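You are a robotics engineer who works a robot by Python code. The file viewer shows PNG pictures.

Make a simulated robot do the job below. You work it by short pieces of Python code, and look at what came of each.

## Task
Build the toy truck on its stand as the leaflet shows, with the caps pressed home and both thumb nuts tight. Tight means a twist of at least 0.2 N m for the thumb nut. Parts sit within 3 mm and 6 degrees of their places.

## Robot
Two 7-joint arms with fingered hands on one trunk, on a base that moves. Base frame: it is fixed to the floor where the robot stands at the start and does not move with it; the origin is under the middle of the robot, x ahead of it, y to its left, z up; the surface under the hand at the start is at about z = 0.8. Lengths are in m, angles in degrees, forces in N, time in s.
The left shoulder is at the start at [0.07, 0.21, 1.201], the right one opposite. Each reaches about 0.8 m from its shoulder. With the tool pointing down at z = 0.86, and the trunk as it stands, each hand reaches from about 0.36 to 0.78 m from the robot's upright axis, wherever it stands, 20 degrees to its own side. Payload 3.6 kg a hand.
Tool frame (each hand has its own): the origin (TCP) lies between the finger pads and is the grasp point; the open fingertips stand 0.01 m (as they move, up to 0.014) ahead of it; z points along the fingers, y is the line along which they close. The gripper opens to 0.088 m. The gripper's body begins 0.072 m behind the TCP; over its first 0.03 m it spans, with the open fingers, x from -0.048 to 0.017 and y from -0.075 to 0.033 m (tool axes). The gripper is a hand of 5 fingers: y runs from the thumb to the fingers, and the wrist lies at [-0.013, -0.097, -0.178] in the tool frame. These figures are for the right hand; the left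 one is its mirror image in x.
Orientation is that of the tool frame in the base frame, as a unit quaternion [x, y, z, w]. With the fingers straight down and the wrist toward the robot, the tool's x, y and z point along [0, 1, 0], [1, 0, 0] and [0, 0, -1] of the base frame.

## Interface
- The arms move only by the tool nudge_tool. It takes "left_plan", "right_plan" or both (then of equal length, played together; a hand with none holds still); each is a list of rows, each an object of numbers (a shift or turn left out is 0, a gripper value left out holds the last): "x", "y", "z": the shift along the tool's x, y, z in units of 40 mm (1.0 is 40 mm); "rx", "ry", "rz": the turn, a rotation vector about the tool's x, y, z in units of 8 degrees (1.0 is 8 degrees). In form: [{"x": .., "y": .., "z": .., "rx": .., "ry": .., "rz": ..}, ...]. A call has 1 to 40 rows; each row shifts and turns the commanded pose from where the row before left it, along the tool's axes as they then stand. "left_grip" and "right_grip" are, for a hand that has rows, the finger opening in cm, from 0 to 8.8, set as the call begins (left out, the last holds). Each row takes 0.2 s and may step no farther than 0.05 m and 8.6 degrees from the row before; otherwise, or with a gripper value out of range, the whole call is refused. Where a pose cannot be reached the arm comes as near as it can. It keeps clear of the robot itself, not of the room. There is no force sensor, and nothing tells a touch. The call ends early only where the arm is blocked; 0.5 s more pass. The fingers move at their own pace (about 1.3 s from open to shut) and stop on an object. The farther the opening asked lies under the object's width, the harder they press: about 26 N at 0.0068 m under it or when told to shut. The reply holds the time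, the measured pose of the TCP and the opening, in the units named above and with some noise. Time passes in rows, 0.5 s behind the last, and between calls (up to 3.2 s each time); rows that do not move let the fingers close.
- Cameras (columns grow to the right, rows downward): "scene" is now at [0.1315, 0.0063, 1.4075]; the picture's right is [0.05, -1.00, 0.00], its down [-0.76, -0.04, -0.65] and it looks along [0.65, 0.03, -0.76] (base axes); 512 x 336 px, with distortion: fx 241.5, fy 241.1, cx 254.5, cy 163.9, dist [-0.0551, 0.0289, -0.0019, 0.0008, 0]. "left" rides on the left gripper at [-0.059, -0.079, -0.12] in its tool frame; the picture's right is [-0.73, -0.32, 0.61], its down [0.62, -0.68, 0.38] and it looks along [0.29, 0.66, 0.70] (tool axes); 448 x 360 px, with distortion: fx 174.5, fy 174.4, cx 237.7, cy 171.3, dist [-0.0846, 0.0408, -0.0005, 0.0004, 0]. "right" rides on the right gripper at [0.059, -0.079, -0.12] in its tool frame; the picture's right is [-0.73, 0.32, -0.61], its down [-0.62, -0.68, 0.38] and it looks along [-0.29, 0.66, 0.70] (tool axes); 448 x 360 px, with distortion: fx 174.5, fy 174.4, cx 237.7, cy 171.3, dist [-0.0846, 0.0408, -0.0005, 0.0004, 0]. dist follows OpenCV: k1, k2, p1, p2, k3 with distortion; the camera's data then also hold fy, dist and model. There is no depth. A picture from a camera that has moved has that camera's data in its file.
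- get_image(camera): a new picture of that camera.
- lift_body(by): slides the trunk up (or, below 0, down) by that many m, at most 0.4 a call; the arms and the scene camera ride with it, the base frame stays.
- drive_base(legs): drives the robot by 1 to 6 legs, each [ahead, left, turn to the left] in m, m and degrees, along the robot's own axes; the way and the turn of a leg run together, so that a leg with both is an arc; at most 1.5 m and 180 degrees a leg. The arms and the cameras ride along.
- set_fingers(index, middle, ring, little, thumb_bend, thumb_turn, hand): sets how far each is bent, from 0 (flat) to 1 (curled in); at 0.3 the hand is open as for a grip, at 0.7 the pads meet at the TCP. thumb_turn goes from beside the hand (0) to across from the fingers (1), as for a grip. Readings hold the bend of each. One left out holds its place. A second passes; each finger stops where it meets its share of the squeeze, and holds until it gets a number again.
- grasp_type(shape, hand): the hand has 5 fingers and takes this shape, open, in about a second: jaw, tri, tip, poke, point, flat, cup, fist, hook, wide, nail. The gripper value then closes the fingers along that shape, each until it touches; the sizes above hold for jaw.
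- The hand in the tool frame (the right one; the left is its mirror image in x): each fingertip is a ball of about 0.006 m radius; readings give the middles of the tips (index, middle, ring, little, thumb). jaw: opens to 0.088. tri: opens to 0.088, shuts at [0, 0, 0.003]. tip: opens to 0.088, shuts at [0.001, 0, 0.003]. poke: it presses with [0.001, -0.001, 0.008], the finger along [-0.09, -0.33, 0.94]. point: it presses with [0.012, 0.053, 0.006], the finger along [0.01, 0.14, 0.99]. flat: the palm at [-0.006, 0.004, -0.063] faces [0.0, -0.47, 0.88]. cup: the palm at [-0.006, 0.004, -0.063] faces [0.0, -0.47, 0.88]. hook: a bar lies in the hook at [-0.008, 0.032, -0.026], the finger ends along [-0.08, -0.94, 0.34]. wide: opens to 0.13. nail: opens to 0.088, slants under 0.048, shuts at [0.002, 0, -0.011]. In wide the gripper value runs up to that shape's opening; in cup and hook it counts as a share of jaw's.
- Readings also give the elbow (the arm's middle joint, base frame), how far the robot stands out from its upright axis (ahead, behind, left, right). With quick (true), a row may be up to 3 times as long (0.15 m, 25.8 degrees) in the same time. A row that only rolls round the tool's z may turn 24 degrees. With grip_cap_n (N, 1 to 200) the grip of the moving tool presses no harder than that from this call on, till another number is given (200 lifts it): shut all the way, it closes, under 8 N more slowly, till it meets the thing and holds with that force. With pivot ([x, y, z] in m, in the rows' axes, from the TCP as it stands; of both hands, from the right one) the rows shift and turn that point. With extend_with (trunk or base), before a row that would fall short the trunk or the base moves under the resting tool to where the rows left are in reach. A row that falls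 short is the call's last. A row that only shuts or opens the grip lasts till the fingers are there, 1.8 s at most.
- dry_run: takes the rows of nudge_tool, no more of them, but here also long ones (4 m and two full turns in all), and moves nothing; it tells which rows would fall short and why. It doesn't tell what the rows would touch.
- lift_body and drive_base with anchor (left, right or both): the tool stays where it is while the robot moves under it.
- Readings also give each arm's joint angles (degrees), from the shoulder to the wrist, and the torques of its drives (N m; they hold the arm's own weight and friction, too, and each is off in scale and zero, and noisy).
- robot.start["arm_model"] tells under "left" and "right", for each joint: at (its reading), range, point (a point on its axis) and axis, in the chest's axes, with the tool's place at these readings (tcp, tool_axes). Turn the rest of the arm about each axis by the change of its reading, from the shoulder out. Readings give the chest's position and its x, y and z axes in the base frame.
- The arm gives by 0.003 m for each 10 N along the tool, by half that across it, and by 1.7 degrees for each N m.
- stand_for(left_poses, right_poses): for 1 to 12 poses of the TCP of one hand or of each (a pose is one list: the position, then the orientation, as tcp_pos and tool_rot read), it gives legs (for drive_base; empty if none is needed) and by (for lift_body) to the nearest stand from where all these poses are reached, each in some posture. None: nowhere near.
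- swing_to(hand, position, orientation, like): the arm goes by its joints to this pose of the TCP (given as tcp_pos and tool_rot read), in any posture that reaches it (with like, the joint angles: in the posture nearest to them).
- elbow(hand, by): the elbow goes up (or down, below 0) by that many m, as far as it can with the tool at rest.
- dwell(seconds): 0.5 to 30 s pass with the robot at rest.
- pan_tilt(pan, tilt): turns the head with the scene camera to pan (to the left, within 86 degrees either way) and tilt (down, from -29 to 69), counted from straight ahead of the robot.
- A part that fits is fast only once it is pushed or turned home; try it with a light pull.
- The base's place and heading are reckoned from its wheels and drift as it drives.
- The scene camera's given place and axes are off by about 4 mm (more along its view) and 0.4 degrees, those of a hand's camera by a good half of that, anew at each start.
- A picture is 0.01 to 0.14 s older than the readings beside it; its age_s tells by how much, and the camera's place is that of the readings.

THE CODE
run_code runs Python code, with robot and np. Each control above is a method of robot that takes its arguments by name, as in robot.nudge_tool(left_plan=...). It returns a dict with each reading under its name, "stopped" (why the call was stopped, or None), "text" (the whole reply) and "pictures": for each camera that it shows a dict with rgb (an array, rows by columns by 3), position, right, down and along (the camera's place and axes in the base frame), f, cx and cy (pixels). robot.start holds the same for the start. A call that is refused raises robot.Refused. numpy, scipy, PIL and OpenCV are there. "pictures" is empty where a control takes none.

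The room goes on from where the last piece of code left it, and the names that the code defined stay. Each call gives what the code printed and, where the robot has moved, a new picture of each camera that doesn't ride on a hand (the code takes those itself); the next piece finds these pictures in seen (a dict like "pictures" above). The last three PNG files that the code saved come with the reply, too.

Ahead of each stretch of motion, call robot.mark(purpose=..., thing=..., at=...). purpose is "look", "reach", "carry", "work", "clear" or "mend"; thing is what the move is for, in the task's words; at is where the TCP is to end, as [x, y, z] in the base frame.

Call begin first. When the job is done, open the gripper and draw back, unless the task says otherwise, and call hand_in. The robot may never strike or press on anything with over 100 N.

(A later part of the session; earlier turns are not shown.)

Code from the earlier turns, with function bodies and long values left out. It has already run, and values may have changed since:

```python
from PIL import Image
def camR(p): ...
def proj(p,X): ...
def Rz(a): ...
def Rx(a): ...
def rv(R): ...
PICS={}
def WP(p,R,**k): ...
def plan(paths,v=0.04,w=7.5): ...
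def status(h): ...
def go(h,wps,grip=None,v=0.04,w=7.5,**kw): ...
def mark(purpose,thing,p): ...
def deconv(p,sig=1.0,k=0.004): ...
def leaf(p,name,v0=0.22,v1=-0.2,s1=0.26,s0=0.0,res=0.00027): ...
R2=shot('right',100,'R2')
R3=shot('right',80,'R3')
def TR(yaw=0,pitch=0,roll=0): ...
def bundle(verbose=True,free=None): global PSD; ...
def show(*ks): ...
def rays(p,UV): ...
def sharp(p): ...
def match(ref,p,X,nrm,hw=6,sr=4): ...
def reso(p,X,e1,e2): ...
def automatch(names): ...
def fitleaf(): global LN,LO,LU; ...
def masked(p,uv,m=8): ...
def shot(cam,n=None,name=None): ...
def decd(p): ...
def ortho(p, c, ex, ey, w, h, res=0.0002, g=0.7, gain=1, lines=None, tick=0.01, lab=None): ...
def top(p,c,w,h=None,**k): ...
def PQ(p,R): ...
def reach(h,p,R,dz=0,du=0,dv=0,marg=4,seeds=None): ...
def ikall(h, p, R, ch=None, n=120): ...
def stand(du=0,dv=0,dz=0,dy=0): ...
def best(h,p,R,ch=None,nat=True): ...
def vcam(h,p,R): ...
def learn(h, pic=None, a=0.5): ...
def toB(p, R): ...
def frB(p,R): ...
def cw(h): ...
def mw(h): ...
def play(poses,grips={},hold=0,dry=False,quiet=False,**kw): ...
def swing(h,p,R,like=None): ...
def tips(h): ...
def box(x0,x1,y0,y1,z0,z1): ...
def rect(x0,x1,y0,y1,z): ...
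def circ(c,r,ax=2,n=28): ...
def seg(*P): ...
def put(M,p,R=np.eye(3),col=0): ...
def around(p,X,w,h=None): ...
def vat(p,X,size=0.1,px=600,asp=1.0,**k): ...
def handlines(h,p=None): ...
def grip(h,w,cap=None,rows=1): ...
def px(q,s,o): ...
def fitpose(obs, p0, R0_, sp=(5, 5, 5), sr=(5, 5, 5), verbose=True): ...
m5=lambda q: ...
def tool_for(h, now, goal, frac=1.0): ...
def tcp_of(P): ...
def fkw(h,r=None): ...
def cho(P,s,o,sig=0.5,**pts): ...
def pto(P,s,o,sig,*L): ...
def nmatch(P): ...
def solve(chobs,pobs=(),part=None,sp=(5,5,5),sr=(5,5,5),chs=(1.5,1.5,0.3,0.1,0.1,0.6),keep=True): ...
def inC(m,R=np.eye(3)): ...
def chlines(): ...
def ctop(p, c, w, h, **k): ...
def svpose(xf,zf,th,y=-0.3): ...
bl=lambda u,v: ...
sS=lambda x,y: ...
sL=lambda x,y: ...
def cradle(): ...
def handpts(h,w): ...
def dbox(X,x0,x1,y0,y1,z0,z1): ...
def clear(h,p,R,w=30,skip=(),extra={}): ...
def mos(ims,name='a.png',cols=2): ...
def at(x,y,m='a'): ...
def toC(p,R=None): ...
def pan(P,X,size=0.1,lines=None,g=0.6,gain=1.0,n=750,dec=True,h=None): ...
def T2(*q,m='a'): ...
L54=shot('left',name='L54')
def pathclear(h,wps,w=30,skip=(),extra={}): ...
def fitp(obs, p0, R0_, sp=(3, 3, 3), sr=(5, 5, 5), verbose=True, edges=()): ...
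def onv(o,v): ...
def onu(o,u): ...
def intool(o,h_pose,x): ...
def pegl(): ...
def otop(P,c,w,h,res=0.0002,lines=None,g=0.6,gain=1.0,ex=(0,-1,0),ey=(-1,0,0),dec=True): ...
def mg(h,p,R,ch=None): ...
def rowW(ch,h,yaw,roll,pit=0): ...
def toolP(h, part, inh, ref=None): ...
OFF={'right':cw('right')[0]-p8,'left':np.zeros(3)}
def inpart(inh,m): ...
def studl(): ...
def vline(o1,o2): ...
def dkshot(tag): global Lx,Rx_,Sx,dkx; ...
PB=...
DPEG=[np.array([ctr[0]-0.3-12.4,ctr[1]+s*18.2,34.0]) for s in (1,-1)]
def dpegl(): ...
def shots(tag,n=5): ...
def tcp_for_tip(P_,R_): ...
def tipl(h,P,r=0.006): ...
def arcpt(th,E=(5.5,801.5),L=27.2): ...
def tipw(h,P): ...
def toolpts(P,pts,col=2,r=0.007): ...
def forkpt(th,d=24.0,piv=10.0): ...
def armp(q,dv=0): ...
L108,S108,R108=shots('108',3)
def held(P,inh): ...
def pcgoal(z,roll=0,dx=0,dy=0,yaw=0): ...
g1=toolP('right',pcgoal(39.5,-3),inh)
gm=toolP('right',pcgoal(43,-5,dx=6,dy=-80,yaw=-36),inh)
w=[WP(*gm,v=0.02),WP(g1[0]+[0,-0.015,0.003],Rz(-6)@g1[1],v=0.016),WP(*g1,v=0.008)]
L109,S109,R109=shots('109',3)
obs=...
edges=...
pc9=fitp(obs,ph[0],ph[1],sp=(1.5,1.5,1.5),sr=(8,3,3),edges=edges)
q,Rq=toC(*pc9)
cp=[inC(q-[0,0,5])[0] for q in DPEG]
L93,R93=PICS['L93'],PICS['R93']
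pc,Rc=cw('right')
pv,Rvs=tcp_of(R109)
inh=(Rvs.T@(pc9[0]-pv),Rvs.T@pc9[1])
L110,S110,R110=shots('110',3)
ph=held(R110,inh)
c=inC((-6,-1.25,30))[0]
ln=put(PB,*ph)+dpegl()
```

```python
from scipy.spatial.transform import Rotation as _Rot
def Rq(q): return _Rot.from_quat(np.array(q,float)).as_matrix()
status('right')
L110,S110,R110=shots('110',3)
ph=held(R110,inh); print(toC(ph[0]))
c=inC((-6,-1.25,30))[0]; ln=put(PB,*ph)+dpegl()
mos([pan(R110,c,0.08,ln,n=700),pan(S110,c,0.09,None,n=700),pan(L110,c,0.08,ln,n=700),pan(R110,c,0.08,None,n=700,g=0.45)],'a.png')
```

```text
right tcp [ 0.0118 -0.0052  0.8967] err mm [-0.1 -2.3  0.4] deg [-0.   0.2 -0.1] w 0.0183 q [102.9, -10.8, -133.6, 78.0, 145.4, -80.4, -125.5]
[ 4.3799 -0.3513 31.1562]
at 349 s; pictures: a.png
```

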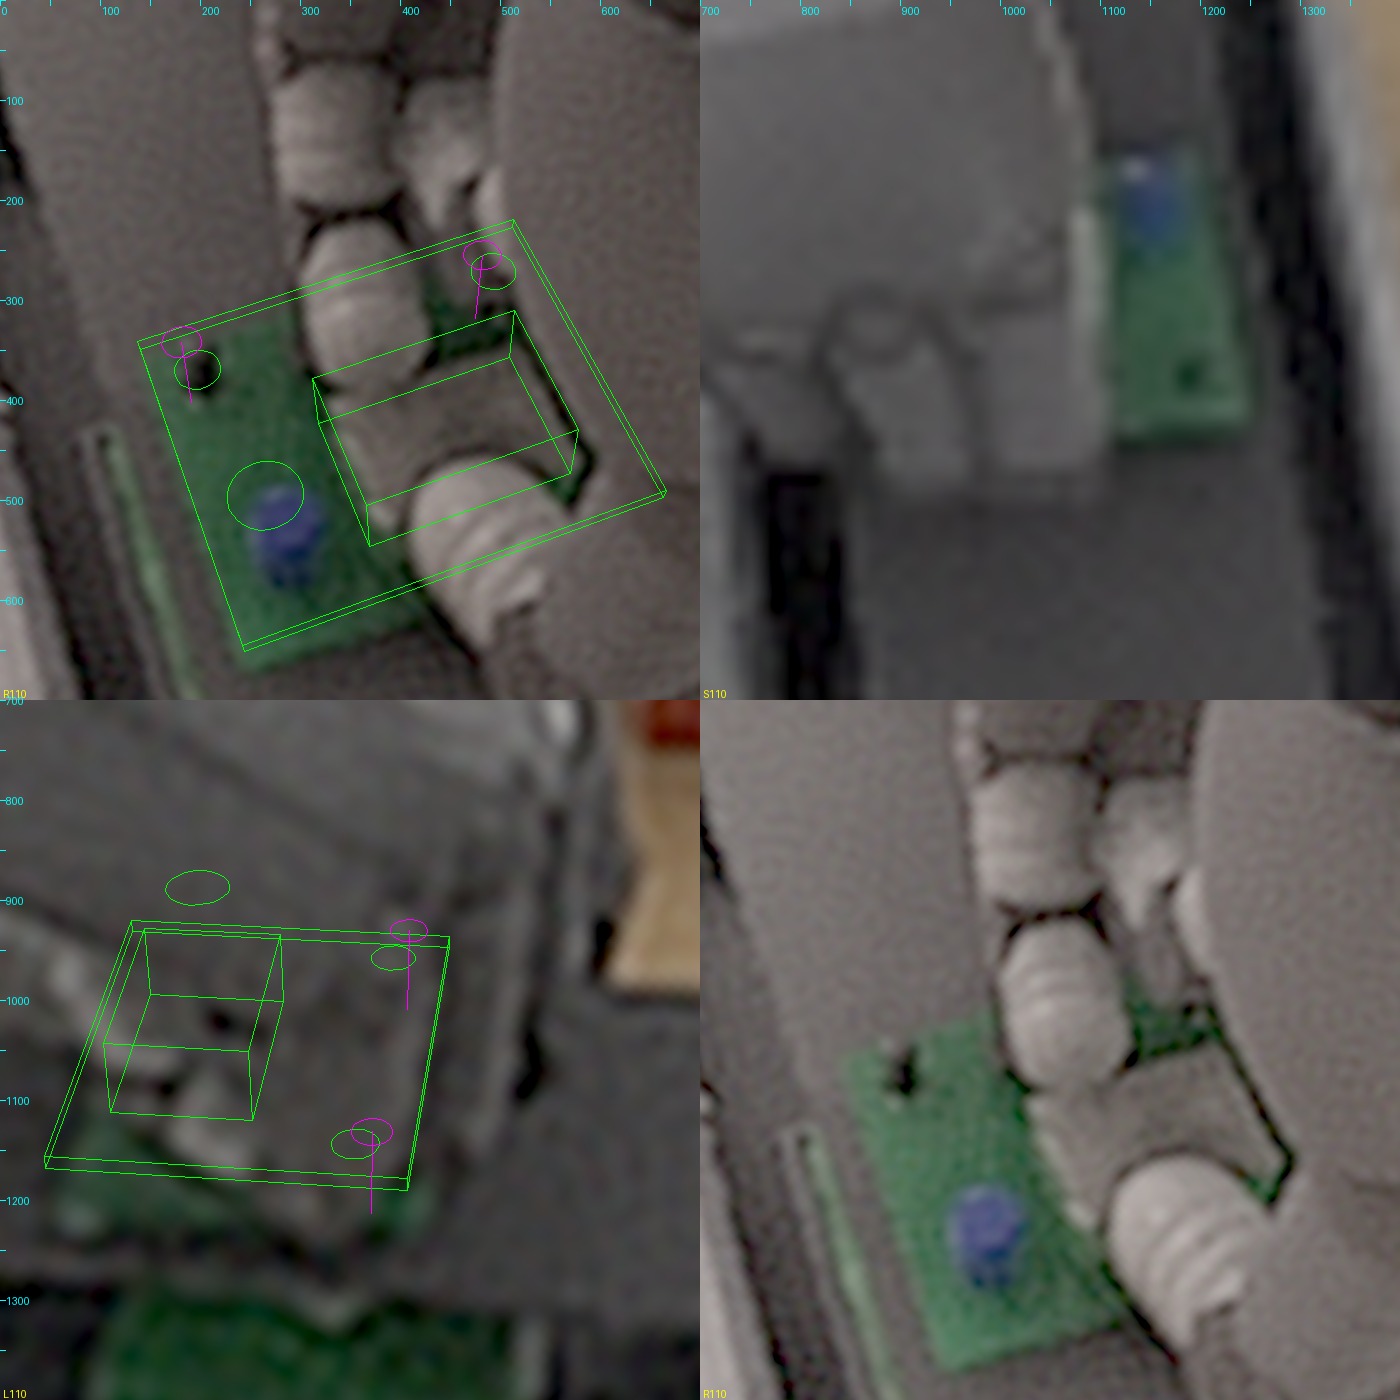

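```python
pc,Rc=cw('right')
goal=np.array([0.02,-0.085,0.955])
mark('clear','circuit board',goal)
go('right',[WP(pc+[0,0,0.001],Rc,v=0.0005),WP(pc+[0,0,0.02],Rc,v=0.008),WP(goal,TR(115),v=0.02)],grip=4.0,grip_cap_n=26)
L111,S111,R111=shots('111')
ph=pcgoal(23.6)
c=inC((0,-1.25,26))[0]; ln=put(PB,*ph)+dpegl()
mos([pan(R111,c,0.08,ln,n=700),pan(S111,c,0.09,ln,n=700),pan(L111,c,0.08,ln,n=700),pan(L111,c,0.08,None,n=700,g=0.45)],'a.png')
```

```text
right tcp [ 0.019  -0.0898  0.9557] err mm [-1.  -4.8  0.7] deg [-0. -0. -0.] w 0.0397 q [102.9, 36.1, -118.7, 106.2, 134.9, -54.0, -80.7]
at 354 s; pictures: scene, a.png
```

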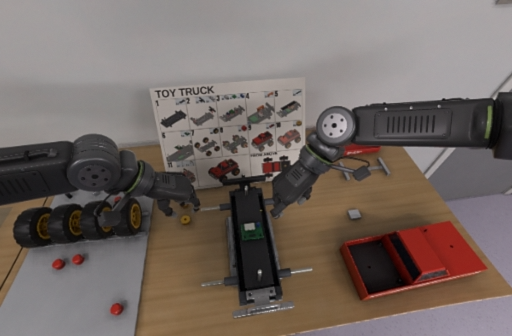

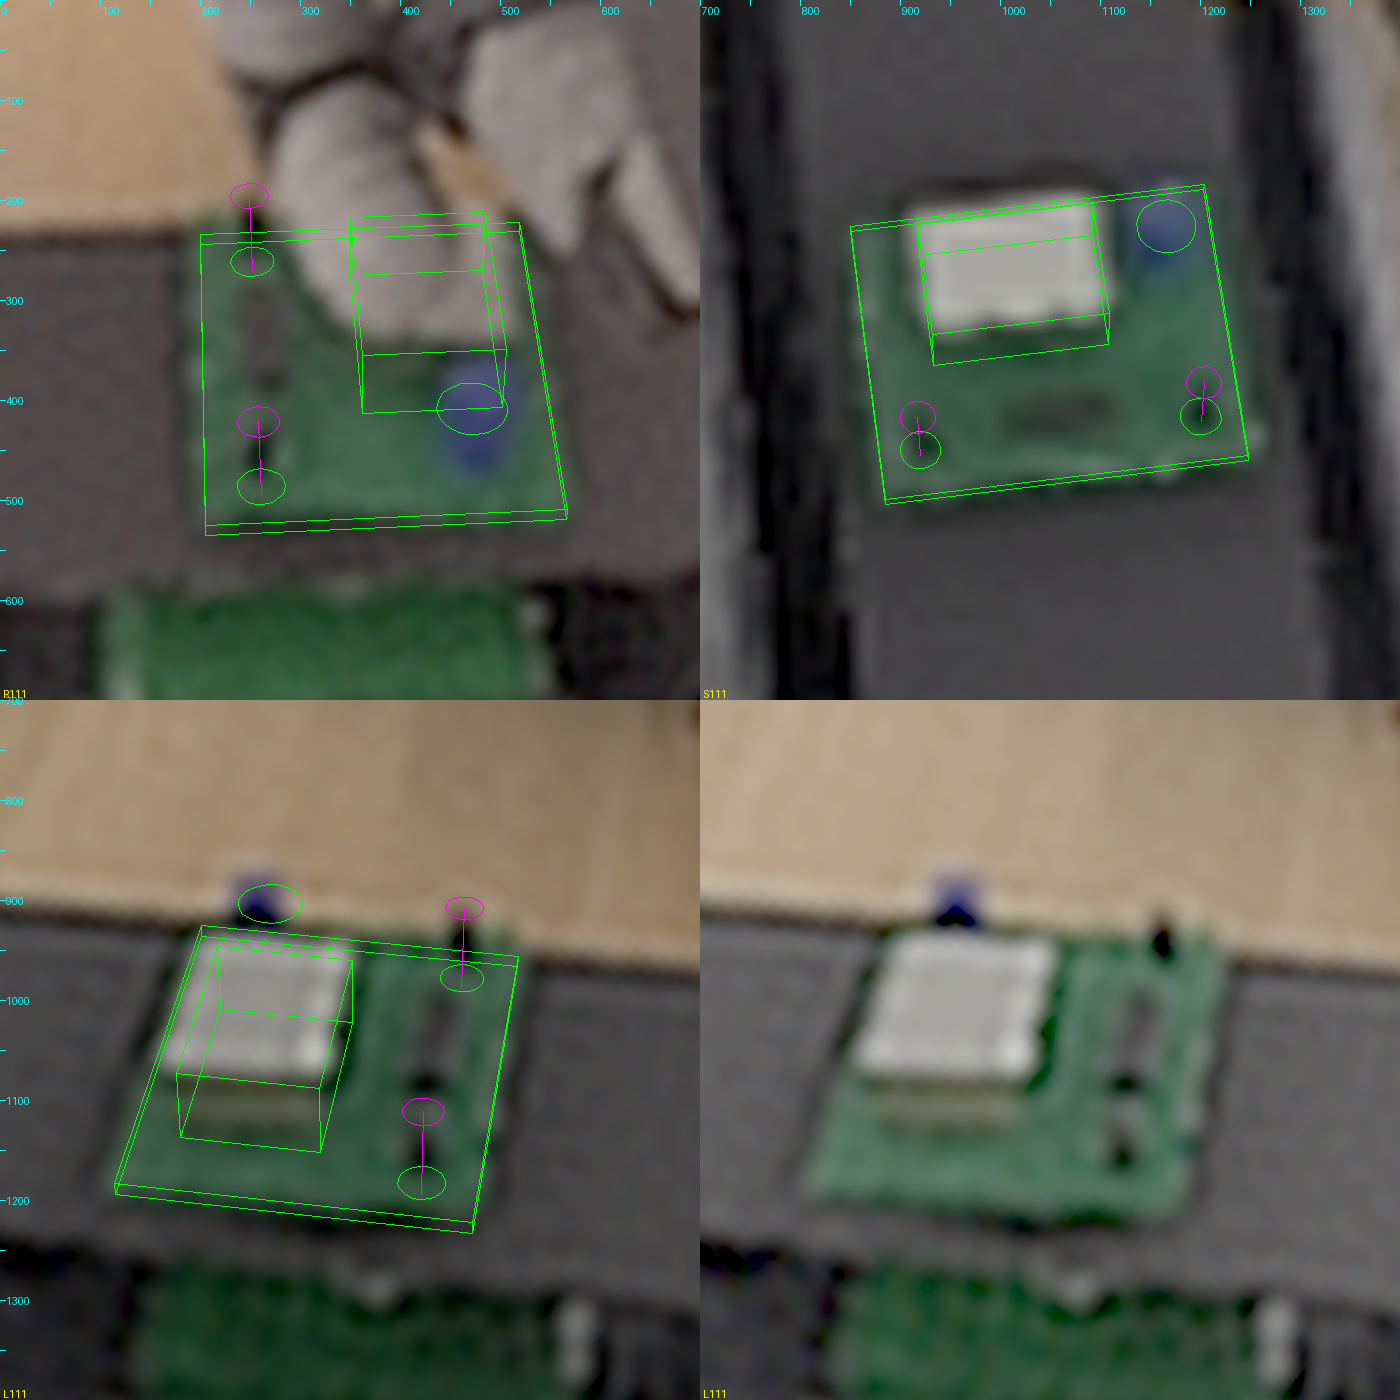

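```python
obs=[((19.6,23.4,-0.5),at(800,1193),0.5),((-19.6,23.4,-0.5),at(1182,1215),0.5),((-19.6,-23.4,0),at(1230,935),0.6),
((14.1,15,9.3),at(858,1070),0.5),((-1.7,15,9.3),at(1028,1077),0.5),((-1.7,-7.8,9.3),at(1055,940),0.6),((14.1,-7.8,9.3),at(900,930),0.6),
((-19.6,-23.4,-0.5),at(190,522),0.6),((19.6,-23.4,-0.5),at(570,518),0.6),((-19.6,23.4,0),at(188,214),0.7),((-1.7,-7.8,9.3),at(362,347),0.6),((14.1,-7.8,9.3),at(515,345),0.6),
((-1.7,15,9.3),at(925,335),0.6),((14.1,15,9.3),at(908,212),0.6),((14.1,-7.8,9.3),at(1100,195),0.6),((-1.7,-7.8,9.3),at(1112,315),0.6),((-19.6,-23.4,0),at(1263,452),0.7),((-19.6,23.4,0),at(875,502),0.7)]
pcS=fitp(obs,ph[0],ph[1],sp=(3,3,3),sr=(8,8,3))
q_,R_=toC(*pcS); print(q_,np.round(rv(R_),1))
print([np.round(toC(pcS[0]+pcS[1]@np.array(x)/1000),1) for x in ((-13.4,18.1,-1.6),(-13.4,-18.1,-1.6),(19.6,23,-1.6),(19.6,-23,-1.6))])
ims=[pan(L111,inC((2,22,24))[0],0.06,None,n=700,h=350,g=0.45),pan(R111,inC((2,-25,24))[0],0.06,None,n=700,h=350,g=0.45)]
for nm in ('L92','L93','R92','R93','L91','R91'):
    if nm in PICS: ims.append(pan(PICS[nm],inC((2,-1,24))[0],0.08,None,n=700,h=350,g=0.4,gain=1.5))
mos(ims,'b.png')
```

```text
d [-0.2 -0.2  1.4 -0.7  3.1 -0.3] sd [0.2 0.4 0.3 1.2 1.1 0.6] res [ 1.  -2.6 -1.3  0.3 -0.5  1.   1.6 -1.6 -1.1  1.4  0.3  1.2  2.3 -0.4  1.7  0.6  0.4 -1.  -0.2  1.5  0.3  0.2 -0.5 -0.7  0.7 -0.7  1.   0.8 -0.5
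  0.4 -0.2 -0.8 -1.  -0.2  0.8 -0.7]
[ 2.4188 -1.4797 24.9997] [-0.7  3.1 -0.3]
[array([-10.9,  16.7,  23.9]), array([-11.2, -19.5,  24.4]), array([22. , 21.4, 22. ]), array([ 21.8, -24.6,  22.7])]
at 354 s; pictures: b.png
```

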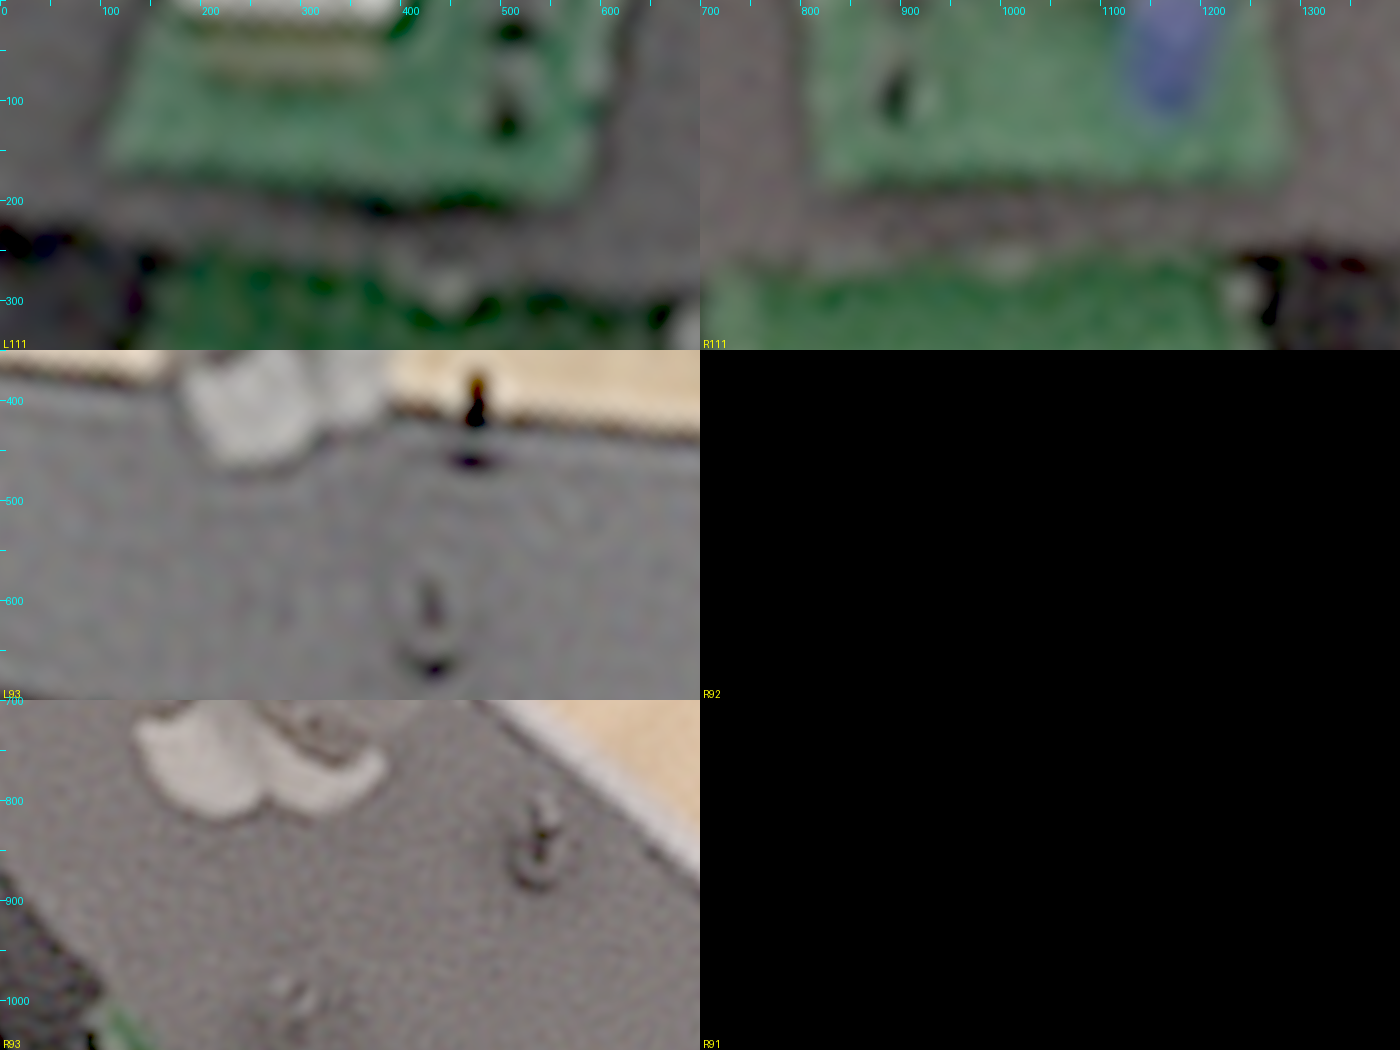

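```python
for nm in ('R2','R3','L54'):
    P=PICS.get(nm,globals().get(nm)); print(nm,P['position'])
leaf(deconv(R2),'a.png',0.22,-0.2,0.19,0.0,0.00028)
leaf(deconv(R3),'b.png',0.22,-0.2,0.19,0.0,0.00028)
leaf(deconv(L54),'c.png',0.22,-0.2,0.19,0.0,0.00028)
```

```text
R2 [0.1514 0.0357 1.1198]
R3 [ 0.1496 -0.0795  1.1096]
L54 [0.1735 0.2858 1.1031]
at 354 s; pictures: a.png, b.png, c.png
```

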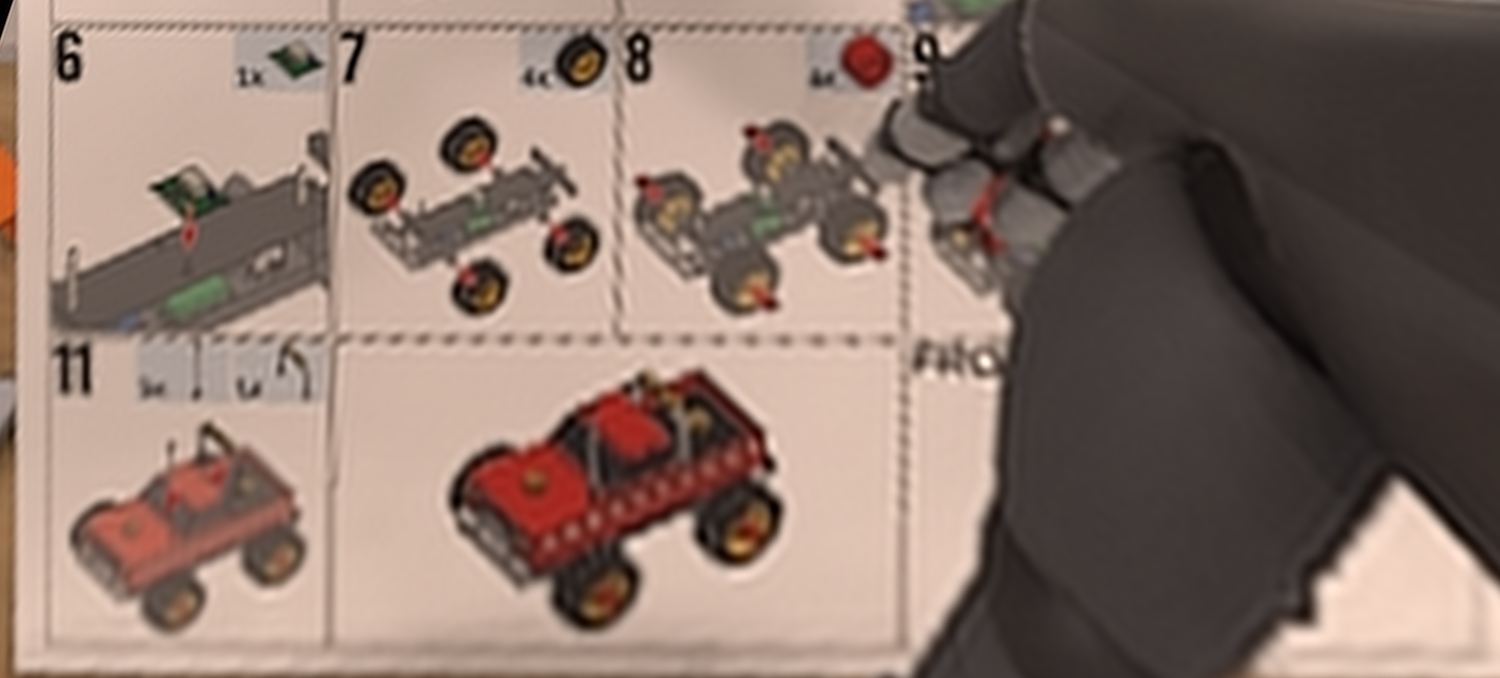

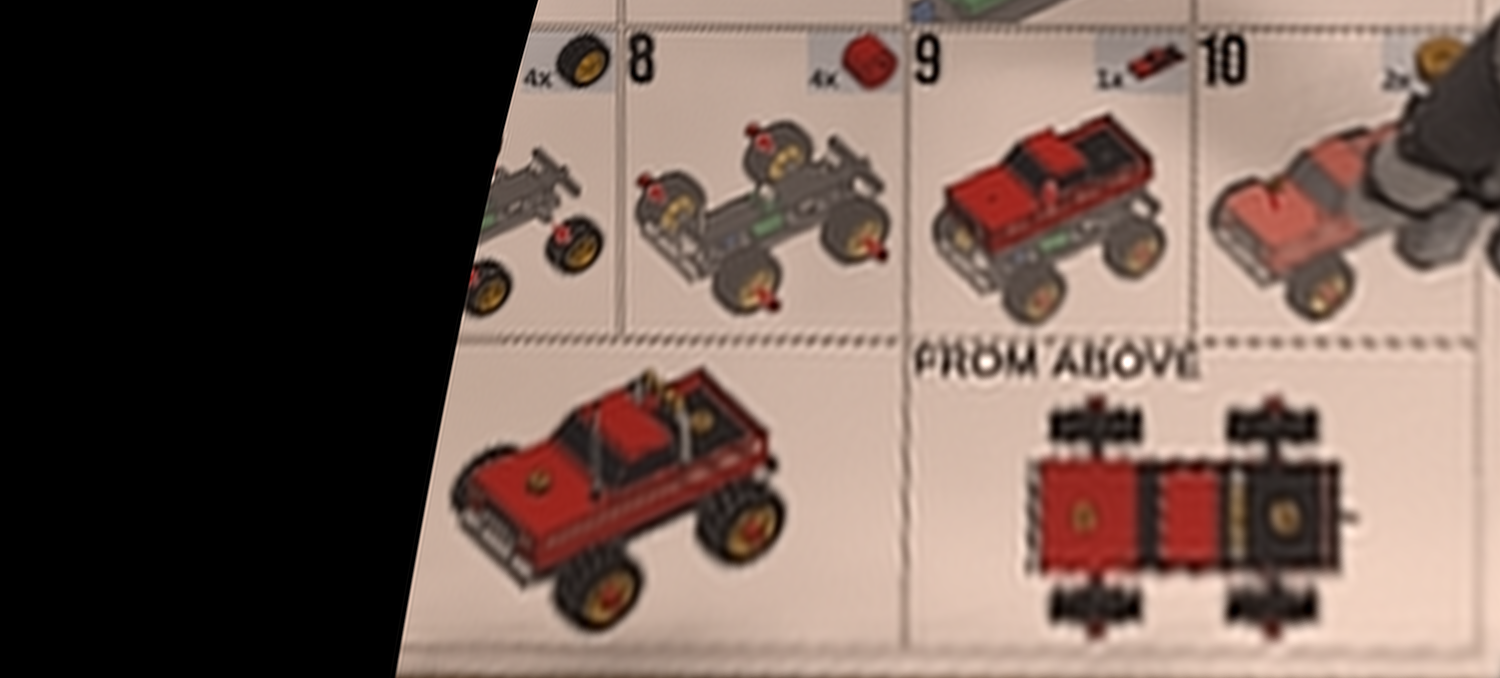

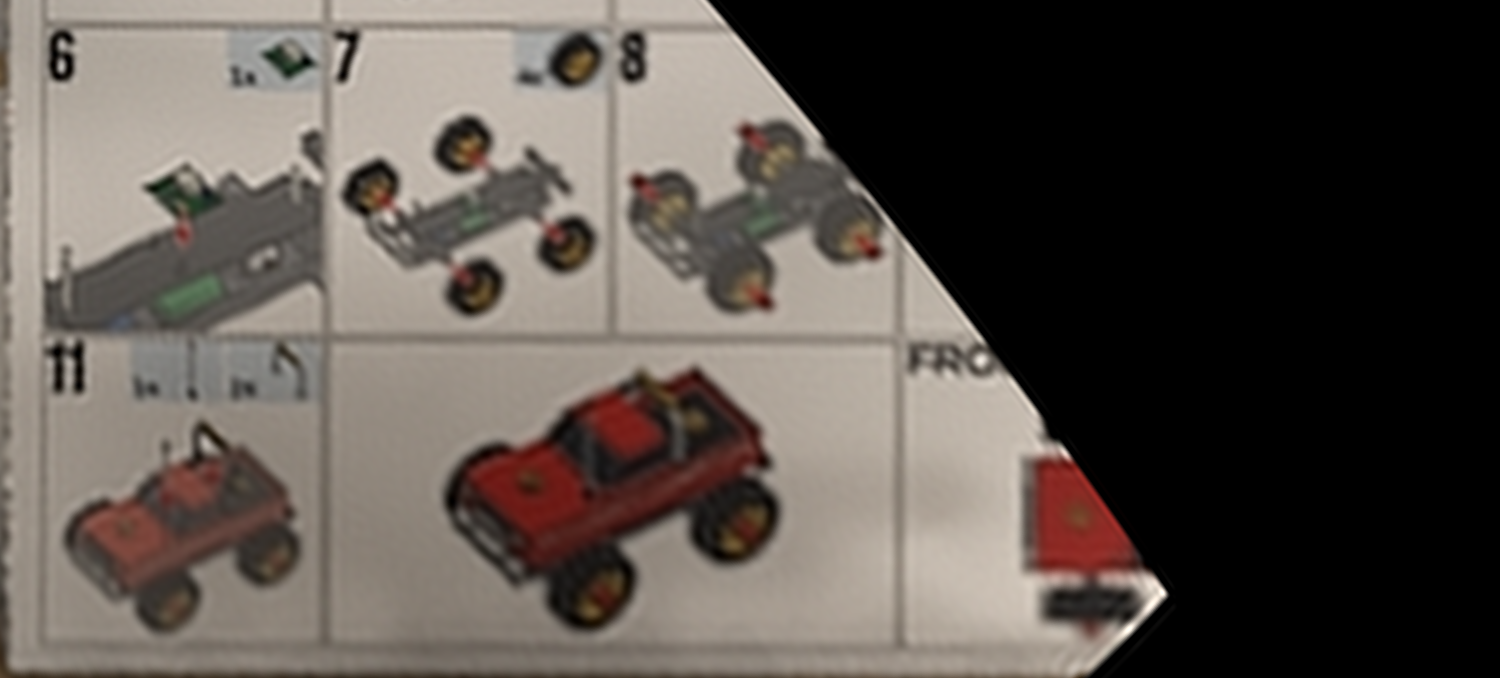

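```python
print([(k,np.round(P['position'],2).tolist()) for k,P in PICS.items() if k[0]=='L' and P['position'][1]>0.26])
S111=PICS['S111']
cW=np.array([0.10,0.305,0.855])
mos([pan(S111,[0.10,0.42,0.85],0.36,None,n=700),pan(L111,[0.10,0.33,0.85],0.2,None,n=700),pan(R111,[0.10,0.33,0.85],0.2,None,n=700),pan(PICS['L54'],[0.10,0.42,0.85],0.36,None,n=700)],'a.png')
Image.fromarray(np.asarray(L111['rgb']).astype(np.uint8)).resize((1344,1080),Image.BICUBIC).save('b.png')
```

```text
[('L1', [-0.2, 0.35, 1.25]), ('L1b', [-0.2, 0.35, 1.25]), ('L4', [-0.15, 0.4, 1.25]), ('L5', [-0.08, 0.57, 1.0]), ('L6', [-0.08, 0.56, 0.93]), ('L7', [-0.08, 0.56, 0.93]), ('L13', [-0.05, 0.44, 0.99]), ('L14', [-0.05, 0.44, 0.94]), ('L38', [-0.02, 0.31, 0.94]), ('L39', [-0.02, 0.31, 0.94]), ('L40', [-0.02, 0.31, 0.95]), ('L53', [0.01, 0.38, 1.1]), ('L54', [0.17, 0.29, 1.1]), ('L55', [0.25, 0.32, 0.97]), ('L56', [0.25, 0.32, 0.94]), ('L57', [0.25, 0.32, 0.94]), ('L58', [0.25, 0.32, 0.95]), ('L59', [0.25, 0.32, 0.95]), ('L66', [-0.07, 0.27, 0.97]), ('L67', [-0.07, 0.27, 0.93]), ('L68', [-0.07, 0.27, 0.93]), ('L69', [-0.07, 0.27, 0.94])]
at 354 s; pictures: a.png, b.png
```

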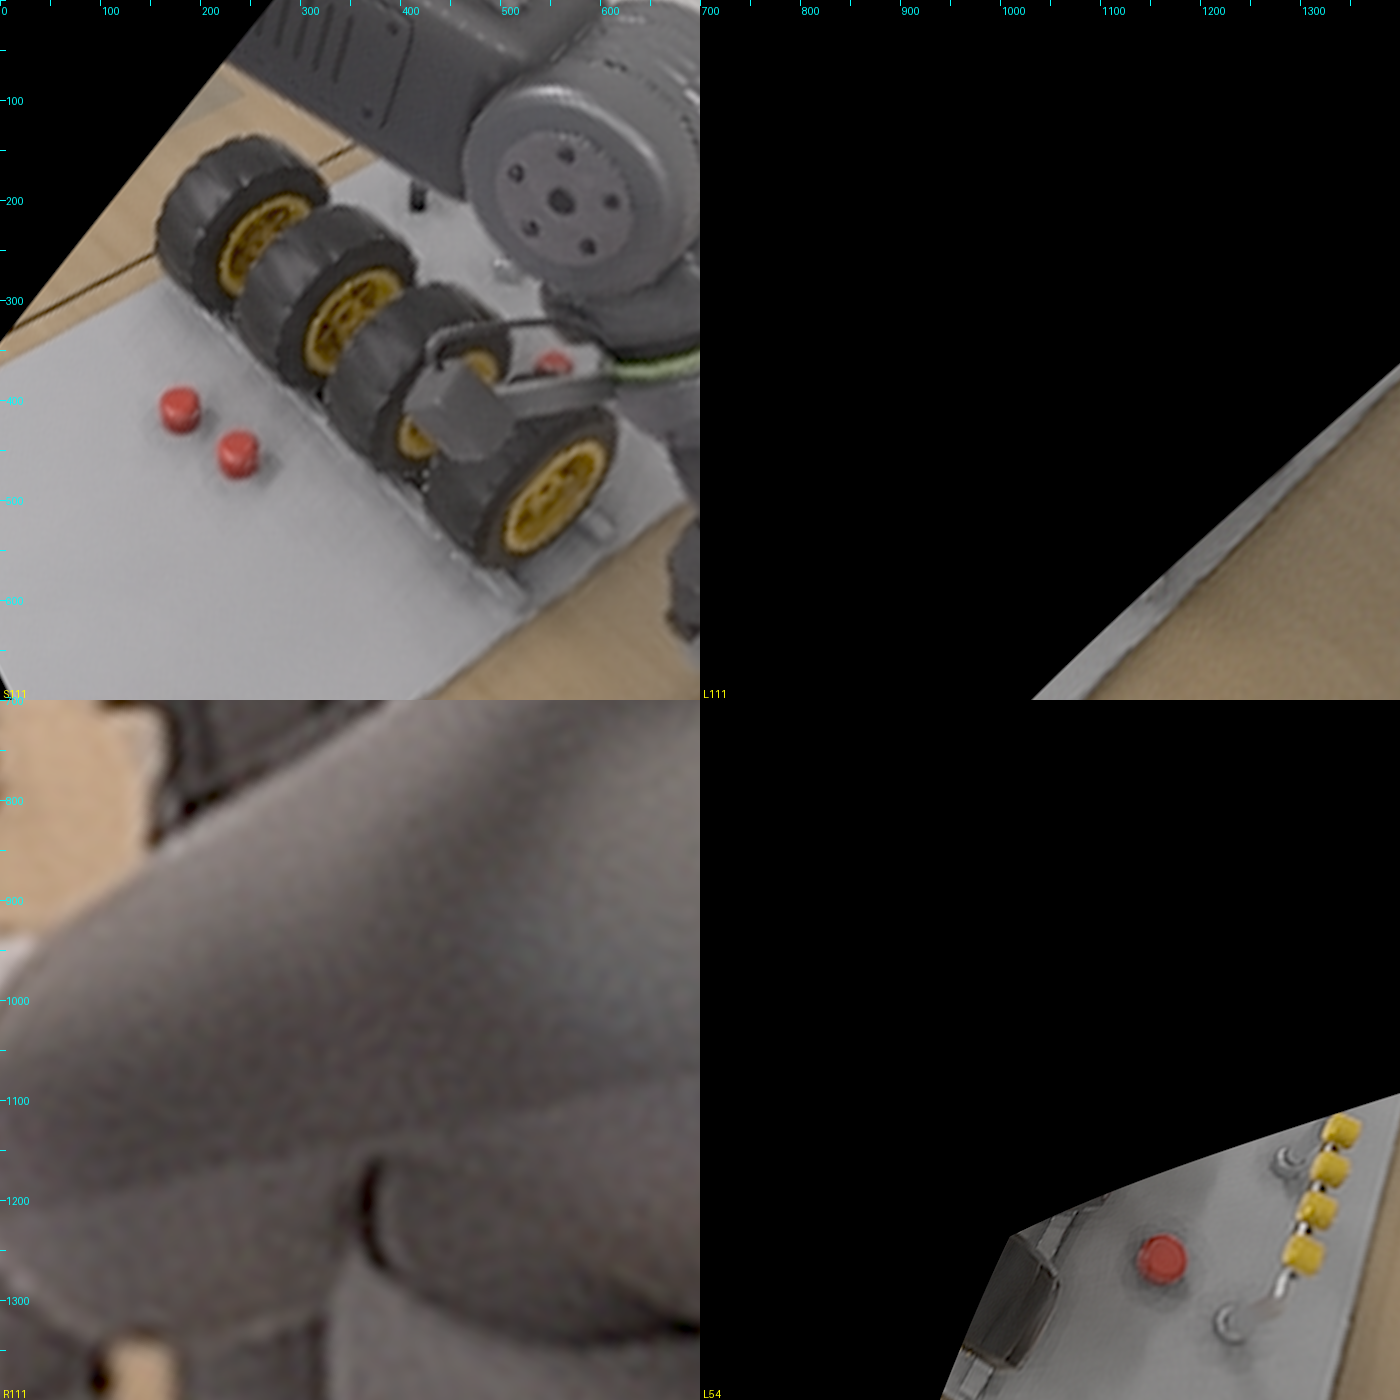

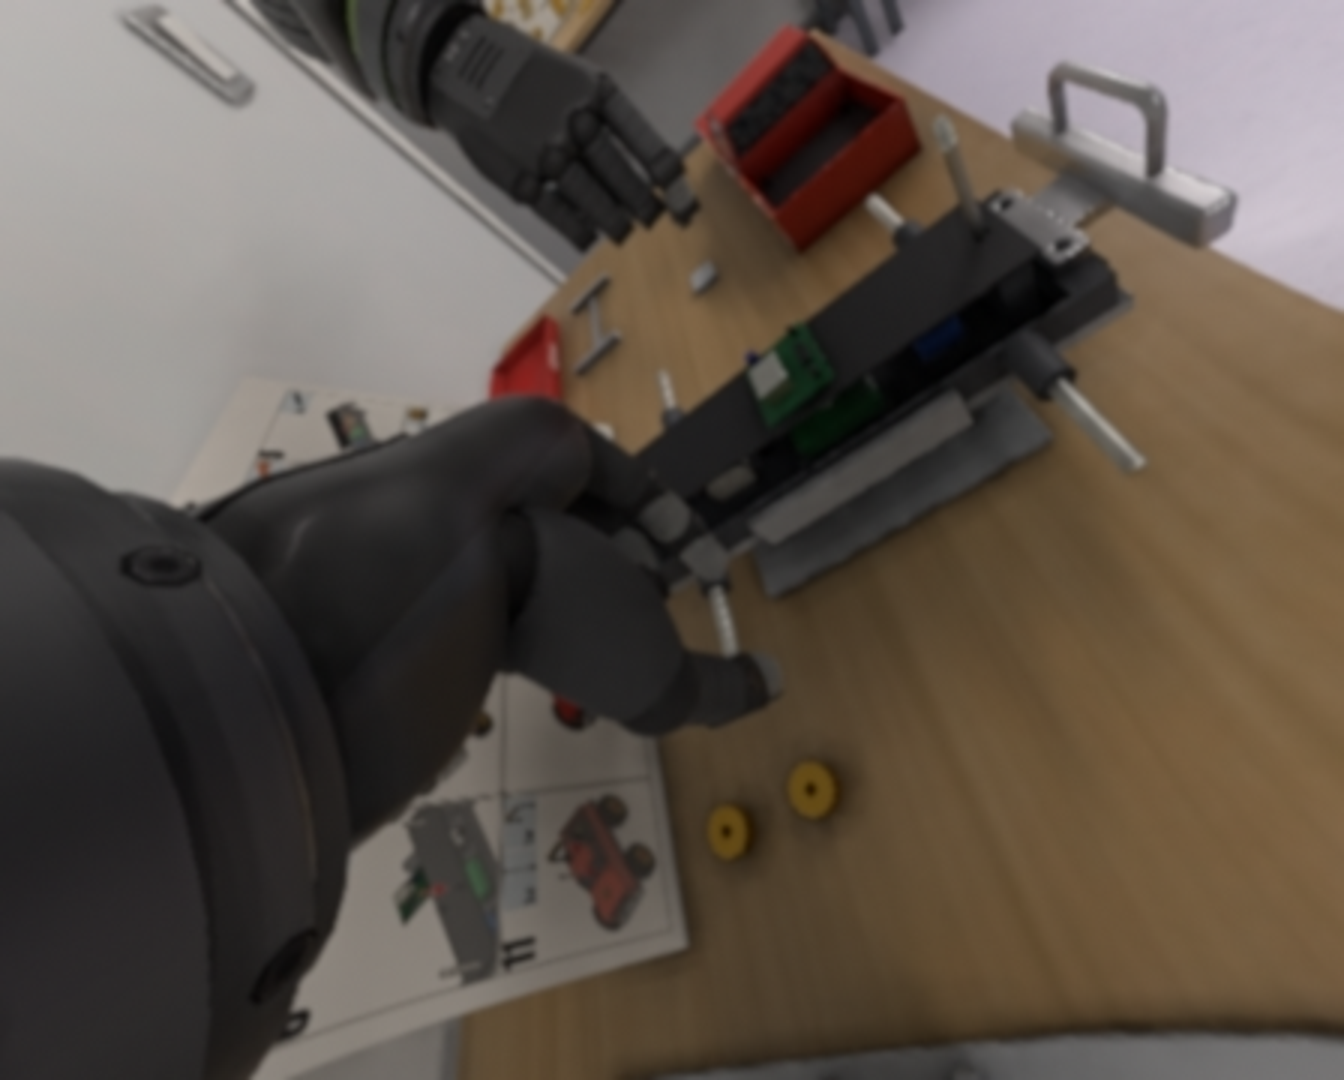

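```python
ims=[pan(PICS[k],X,s,None,n=500,g=0.5) for k,X,s in (('L5',[0.10,0.45,0.855],0.22),('L6',[0.10,0.45,0.855],0.22),('L13',[0.10,0.33,0.855],0.16),('L14',[0.10,0.33,0.855],0.16),('L53',[0.10,0.31,0.855],0.16),('L55',[0.10,0.31,0.855],0.16),('R94',[0.10,0.28,0.855],0.16),('R108',[0.10,0.28,0.855],0.16),('L38',[0.10,0.31,0.855],0.16))]
mos(ims,'a.png',cols=3)
```

```text
at 354 s; pictures: a.png
```

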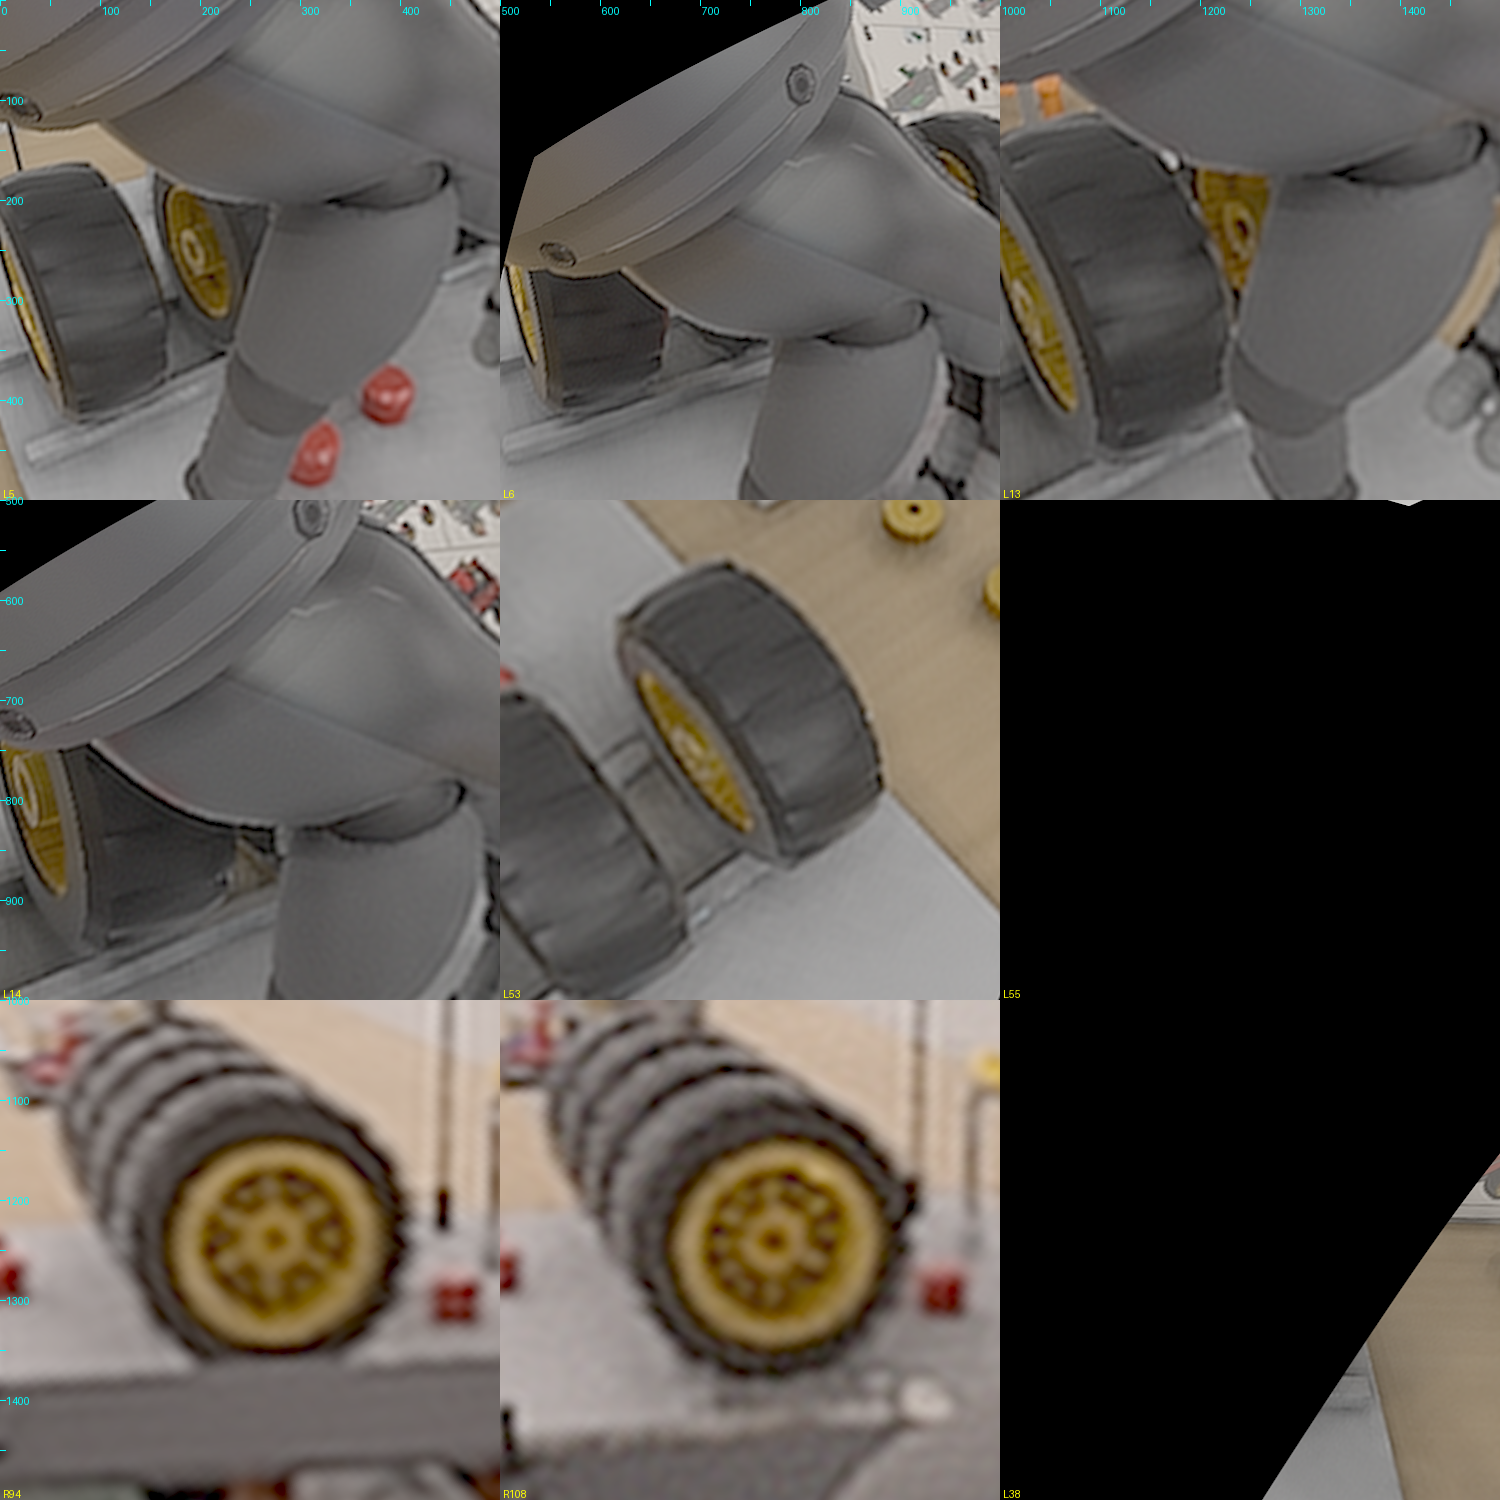

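```python
from scipy.optimize import least_squares
from scipy.ndimage import map_coordinates, gaussian_filter1d
WH=dict(r=0.033,h=0.019,R=0.047)
def samp(P,uv):
    a=np.asarray(P['rgb'],np.float32); uv=uv.reshape(-1,2)
    return np.stack([map_coordinates(a[...,k],[uv[:,1],uv[:,0]],order=3,mode='nearest') for k in range(3)],-1)
def basis(ax):
    ax=ax/np.linalg.norm(ax); e1=np.cross(ax,[0,0,1.]); e1/=np.linalg.norm(e1); return ax,e1,np.cross(e1,ax)
def rimpts(P,p,ax,span=3.0,N=60):
    ax,e1,e2=basis(ax); s=np.sign((P['position']-p)@ax); out=[]
    H,Wd=P['rgb'].shape[:2]
    for a in np.linspace(0,2*np.pi,N,endpoint=False):
        X=lambda a,r=WH['r']: p+s*WH['h']*ax+r*(np.cos(a)*e1+np.sin(a)*e2)
        if (X(a)-P['position'])@camR(P)[:,2]<0.03: continue
        q=proj(P,np.array([X(a),X(a+0.02),X(a,0.02)])); t=q[1]-q[0]; n=np.array([t[1],-t[0]]); n/=np.linalg.norm(n)
        if n@(q[2]-q[0])>0: n=-n
        if not(4<q[0,0]<Wd-5 and 4<q[0,1]<H-5): continue
        d=np.arange(-span,span+.01,0.25); c=samp(P,q[0]+d[:,None]*n)
        y=(c[:,0]+c[:,1])/2-c[:,2]; g=-np.gradient(gaussian_filter1d(y,1.0)); i=int(g.argmax())
        if i<2 or i>len(d)-3: continue
        yi=y[max(0,i-6):i].max(); co=c[min(len(d)-1,i+6)]; yo=y[min(len(d)-1,i+6)]; ci=c[max(0,i-5)]
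        if yi<14 or yo>0.5*yi or ci[2]>0.68*ci[0] or co.mean()>ci[:2].mean()*1.0: continue
        o=0.5*(g[i-1]-g[i+1])/(g[i-1]-2*g[i]+g[i+1]+1e-9)
        out.append((a,s,q[0]+(d[i]+0.25*o)*n,n))
    return out
def fitwheel(pics,p0,ax0=(0,1,0),sp=(5,5,5),sa=3.0,free=False,spans=(4,3,2.5),verbose=True):
    p=np.array(p0,float); ax=np.array(ax0,float); p00=p.copy(); a0,f1,f2=basis(ax.copy())
    x=np.zeros(7); r0,h0=WH['r'],WH['h']
    for sp_ in spans:
        obs=[(P,rimpts(P,p,ax,sp_)) for P in pics]
        def un(x): return p00+x[:3]/1000,a0+np.radians(x[3])*f1+np.radians(x[4])*f2
        def f(x):
            p_,a_=un(x); a_,e1,e2=basis(a_); o=[]
            for P,pts in obs:
                if not pts: continue
                A=np.array([q[0] for q in pts]); s=pts[0][1]
                X=p_+s*(h0+x[6]/1000)*a_+(r0+x[5]/1000)*(np.cos(A)[:,None]*e1+np.sin(A)[:,None]*e2)
                o.append(((proj(P,X)-np.array([q[2] for q in pts]))*np.array([q[3] for q in pts])).sum(1)/(0.7 if P['cam']!='scene' else 0.9))
            k=3 if free else 0.01
            return np.concatenate(o+[x[:3]/np.array(sp),x[3:5]/sa,x[5:]/k])
        r=least_squares(f,x,loss='soft_l1',f_scale=0.6); x=r.x; p,ax=un(x); ax=ax/np.linalg.norm(ax)
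        if free: WH['r'],WH['h']=r0+x[5]/1000,h0+x[6]/1000
    sd=np.sqrt(np.diag(np.linalg.inv(r.jac.T@r.jac)))
    if verbose: print('wheel',np.round(p*1000,1),'ax',np.round(ax,3),'sd',np.round(sd[:5],1),'n',[len(o[1]) for o in obs],'rms',round(float(np.sqrt(np.mean(r.fun**2))),2),(np.round(WH['r']*1000,1),np.round(WH['h']*1000,1)) if free else '')
    return p,ax
def wheell(p,ax,col=0):
    ax,e1,e2=basis(np.array(ax,float)); a=np.linspace(0,2*np.pi,49)[:,None]; C_=np.cos(a)*e1+np.sin(a)*e2
    return [(p+s*WH['h']*ax+r*C_,col) for s in (1,-1) for r in (WH['r'],WH['R'],0.0035)]+[(np.array([p-0.03*ax,p+0.03*ax]),col)]
pl=[PICS[k] for k in ('R94','R108','S111','L53','R104')]
w1=fitwheel(pl,[0.104,0.303,0.858],free=True,spans=(5,4,3,2.5))
mos([pan(P,w1[0],0.13,wheell(*w1),n=500,g=0.5) for P in pl],'a.png',cols=3)
```

```text
wheel [110.2 303.9 854.9] ax [ 0.024  0.999 -0.041] sd [0.3 0.3 0.3 0.4 0.4] n [60, 60, 60, 60, 0] rms 0.5 (np.float64(32.3), np.float64(20.5))
at 354 s; pictures: a.png
```

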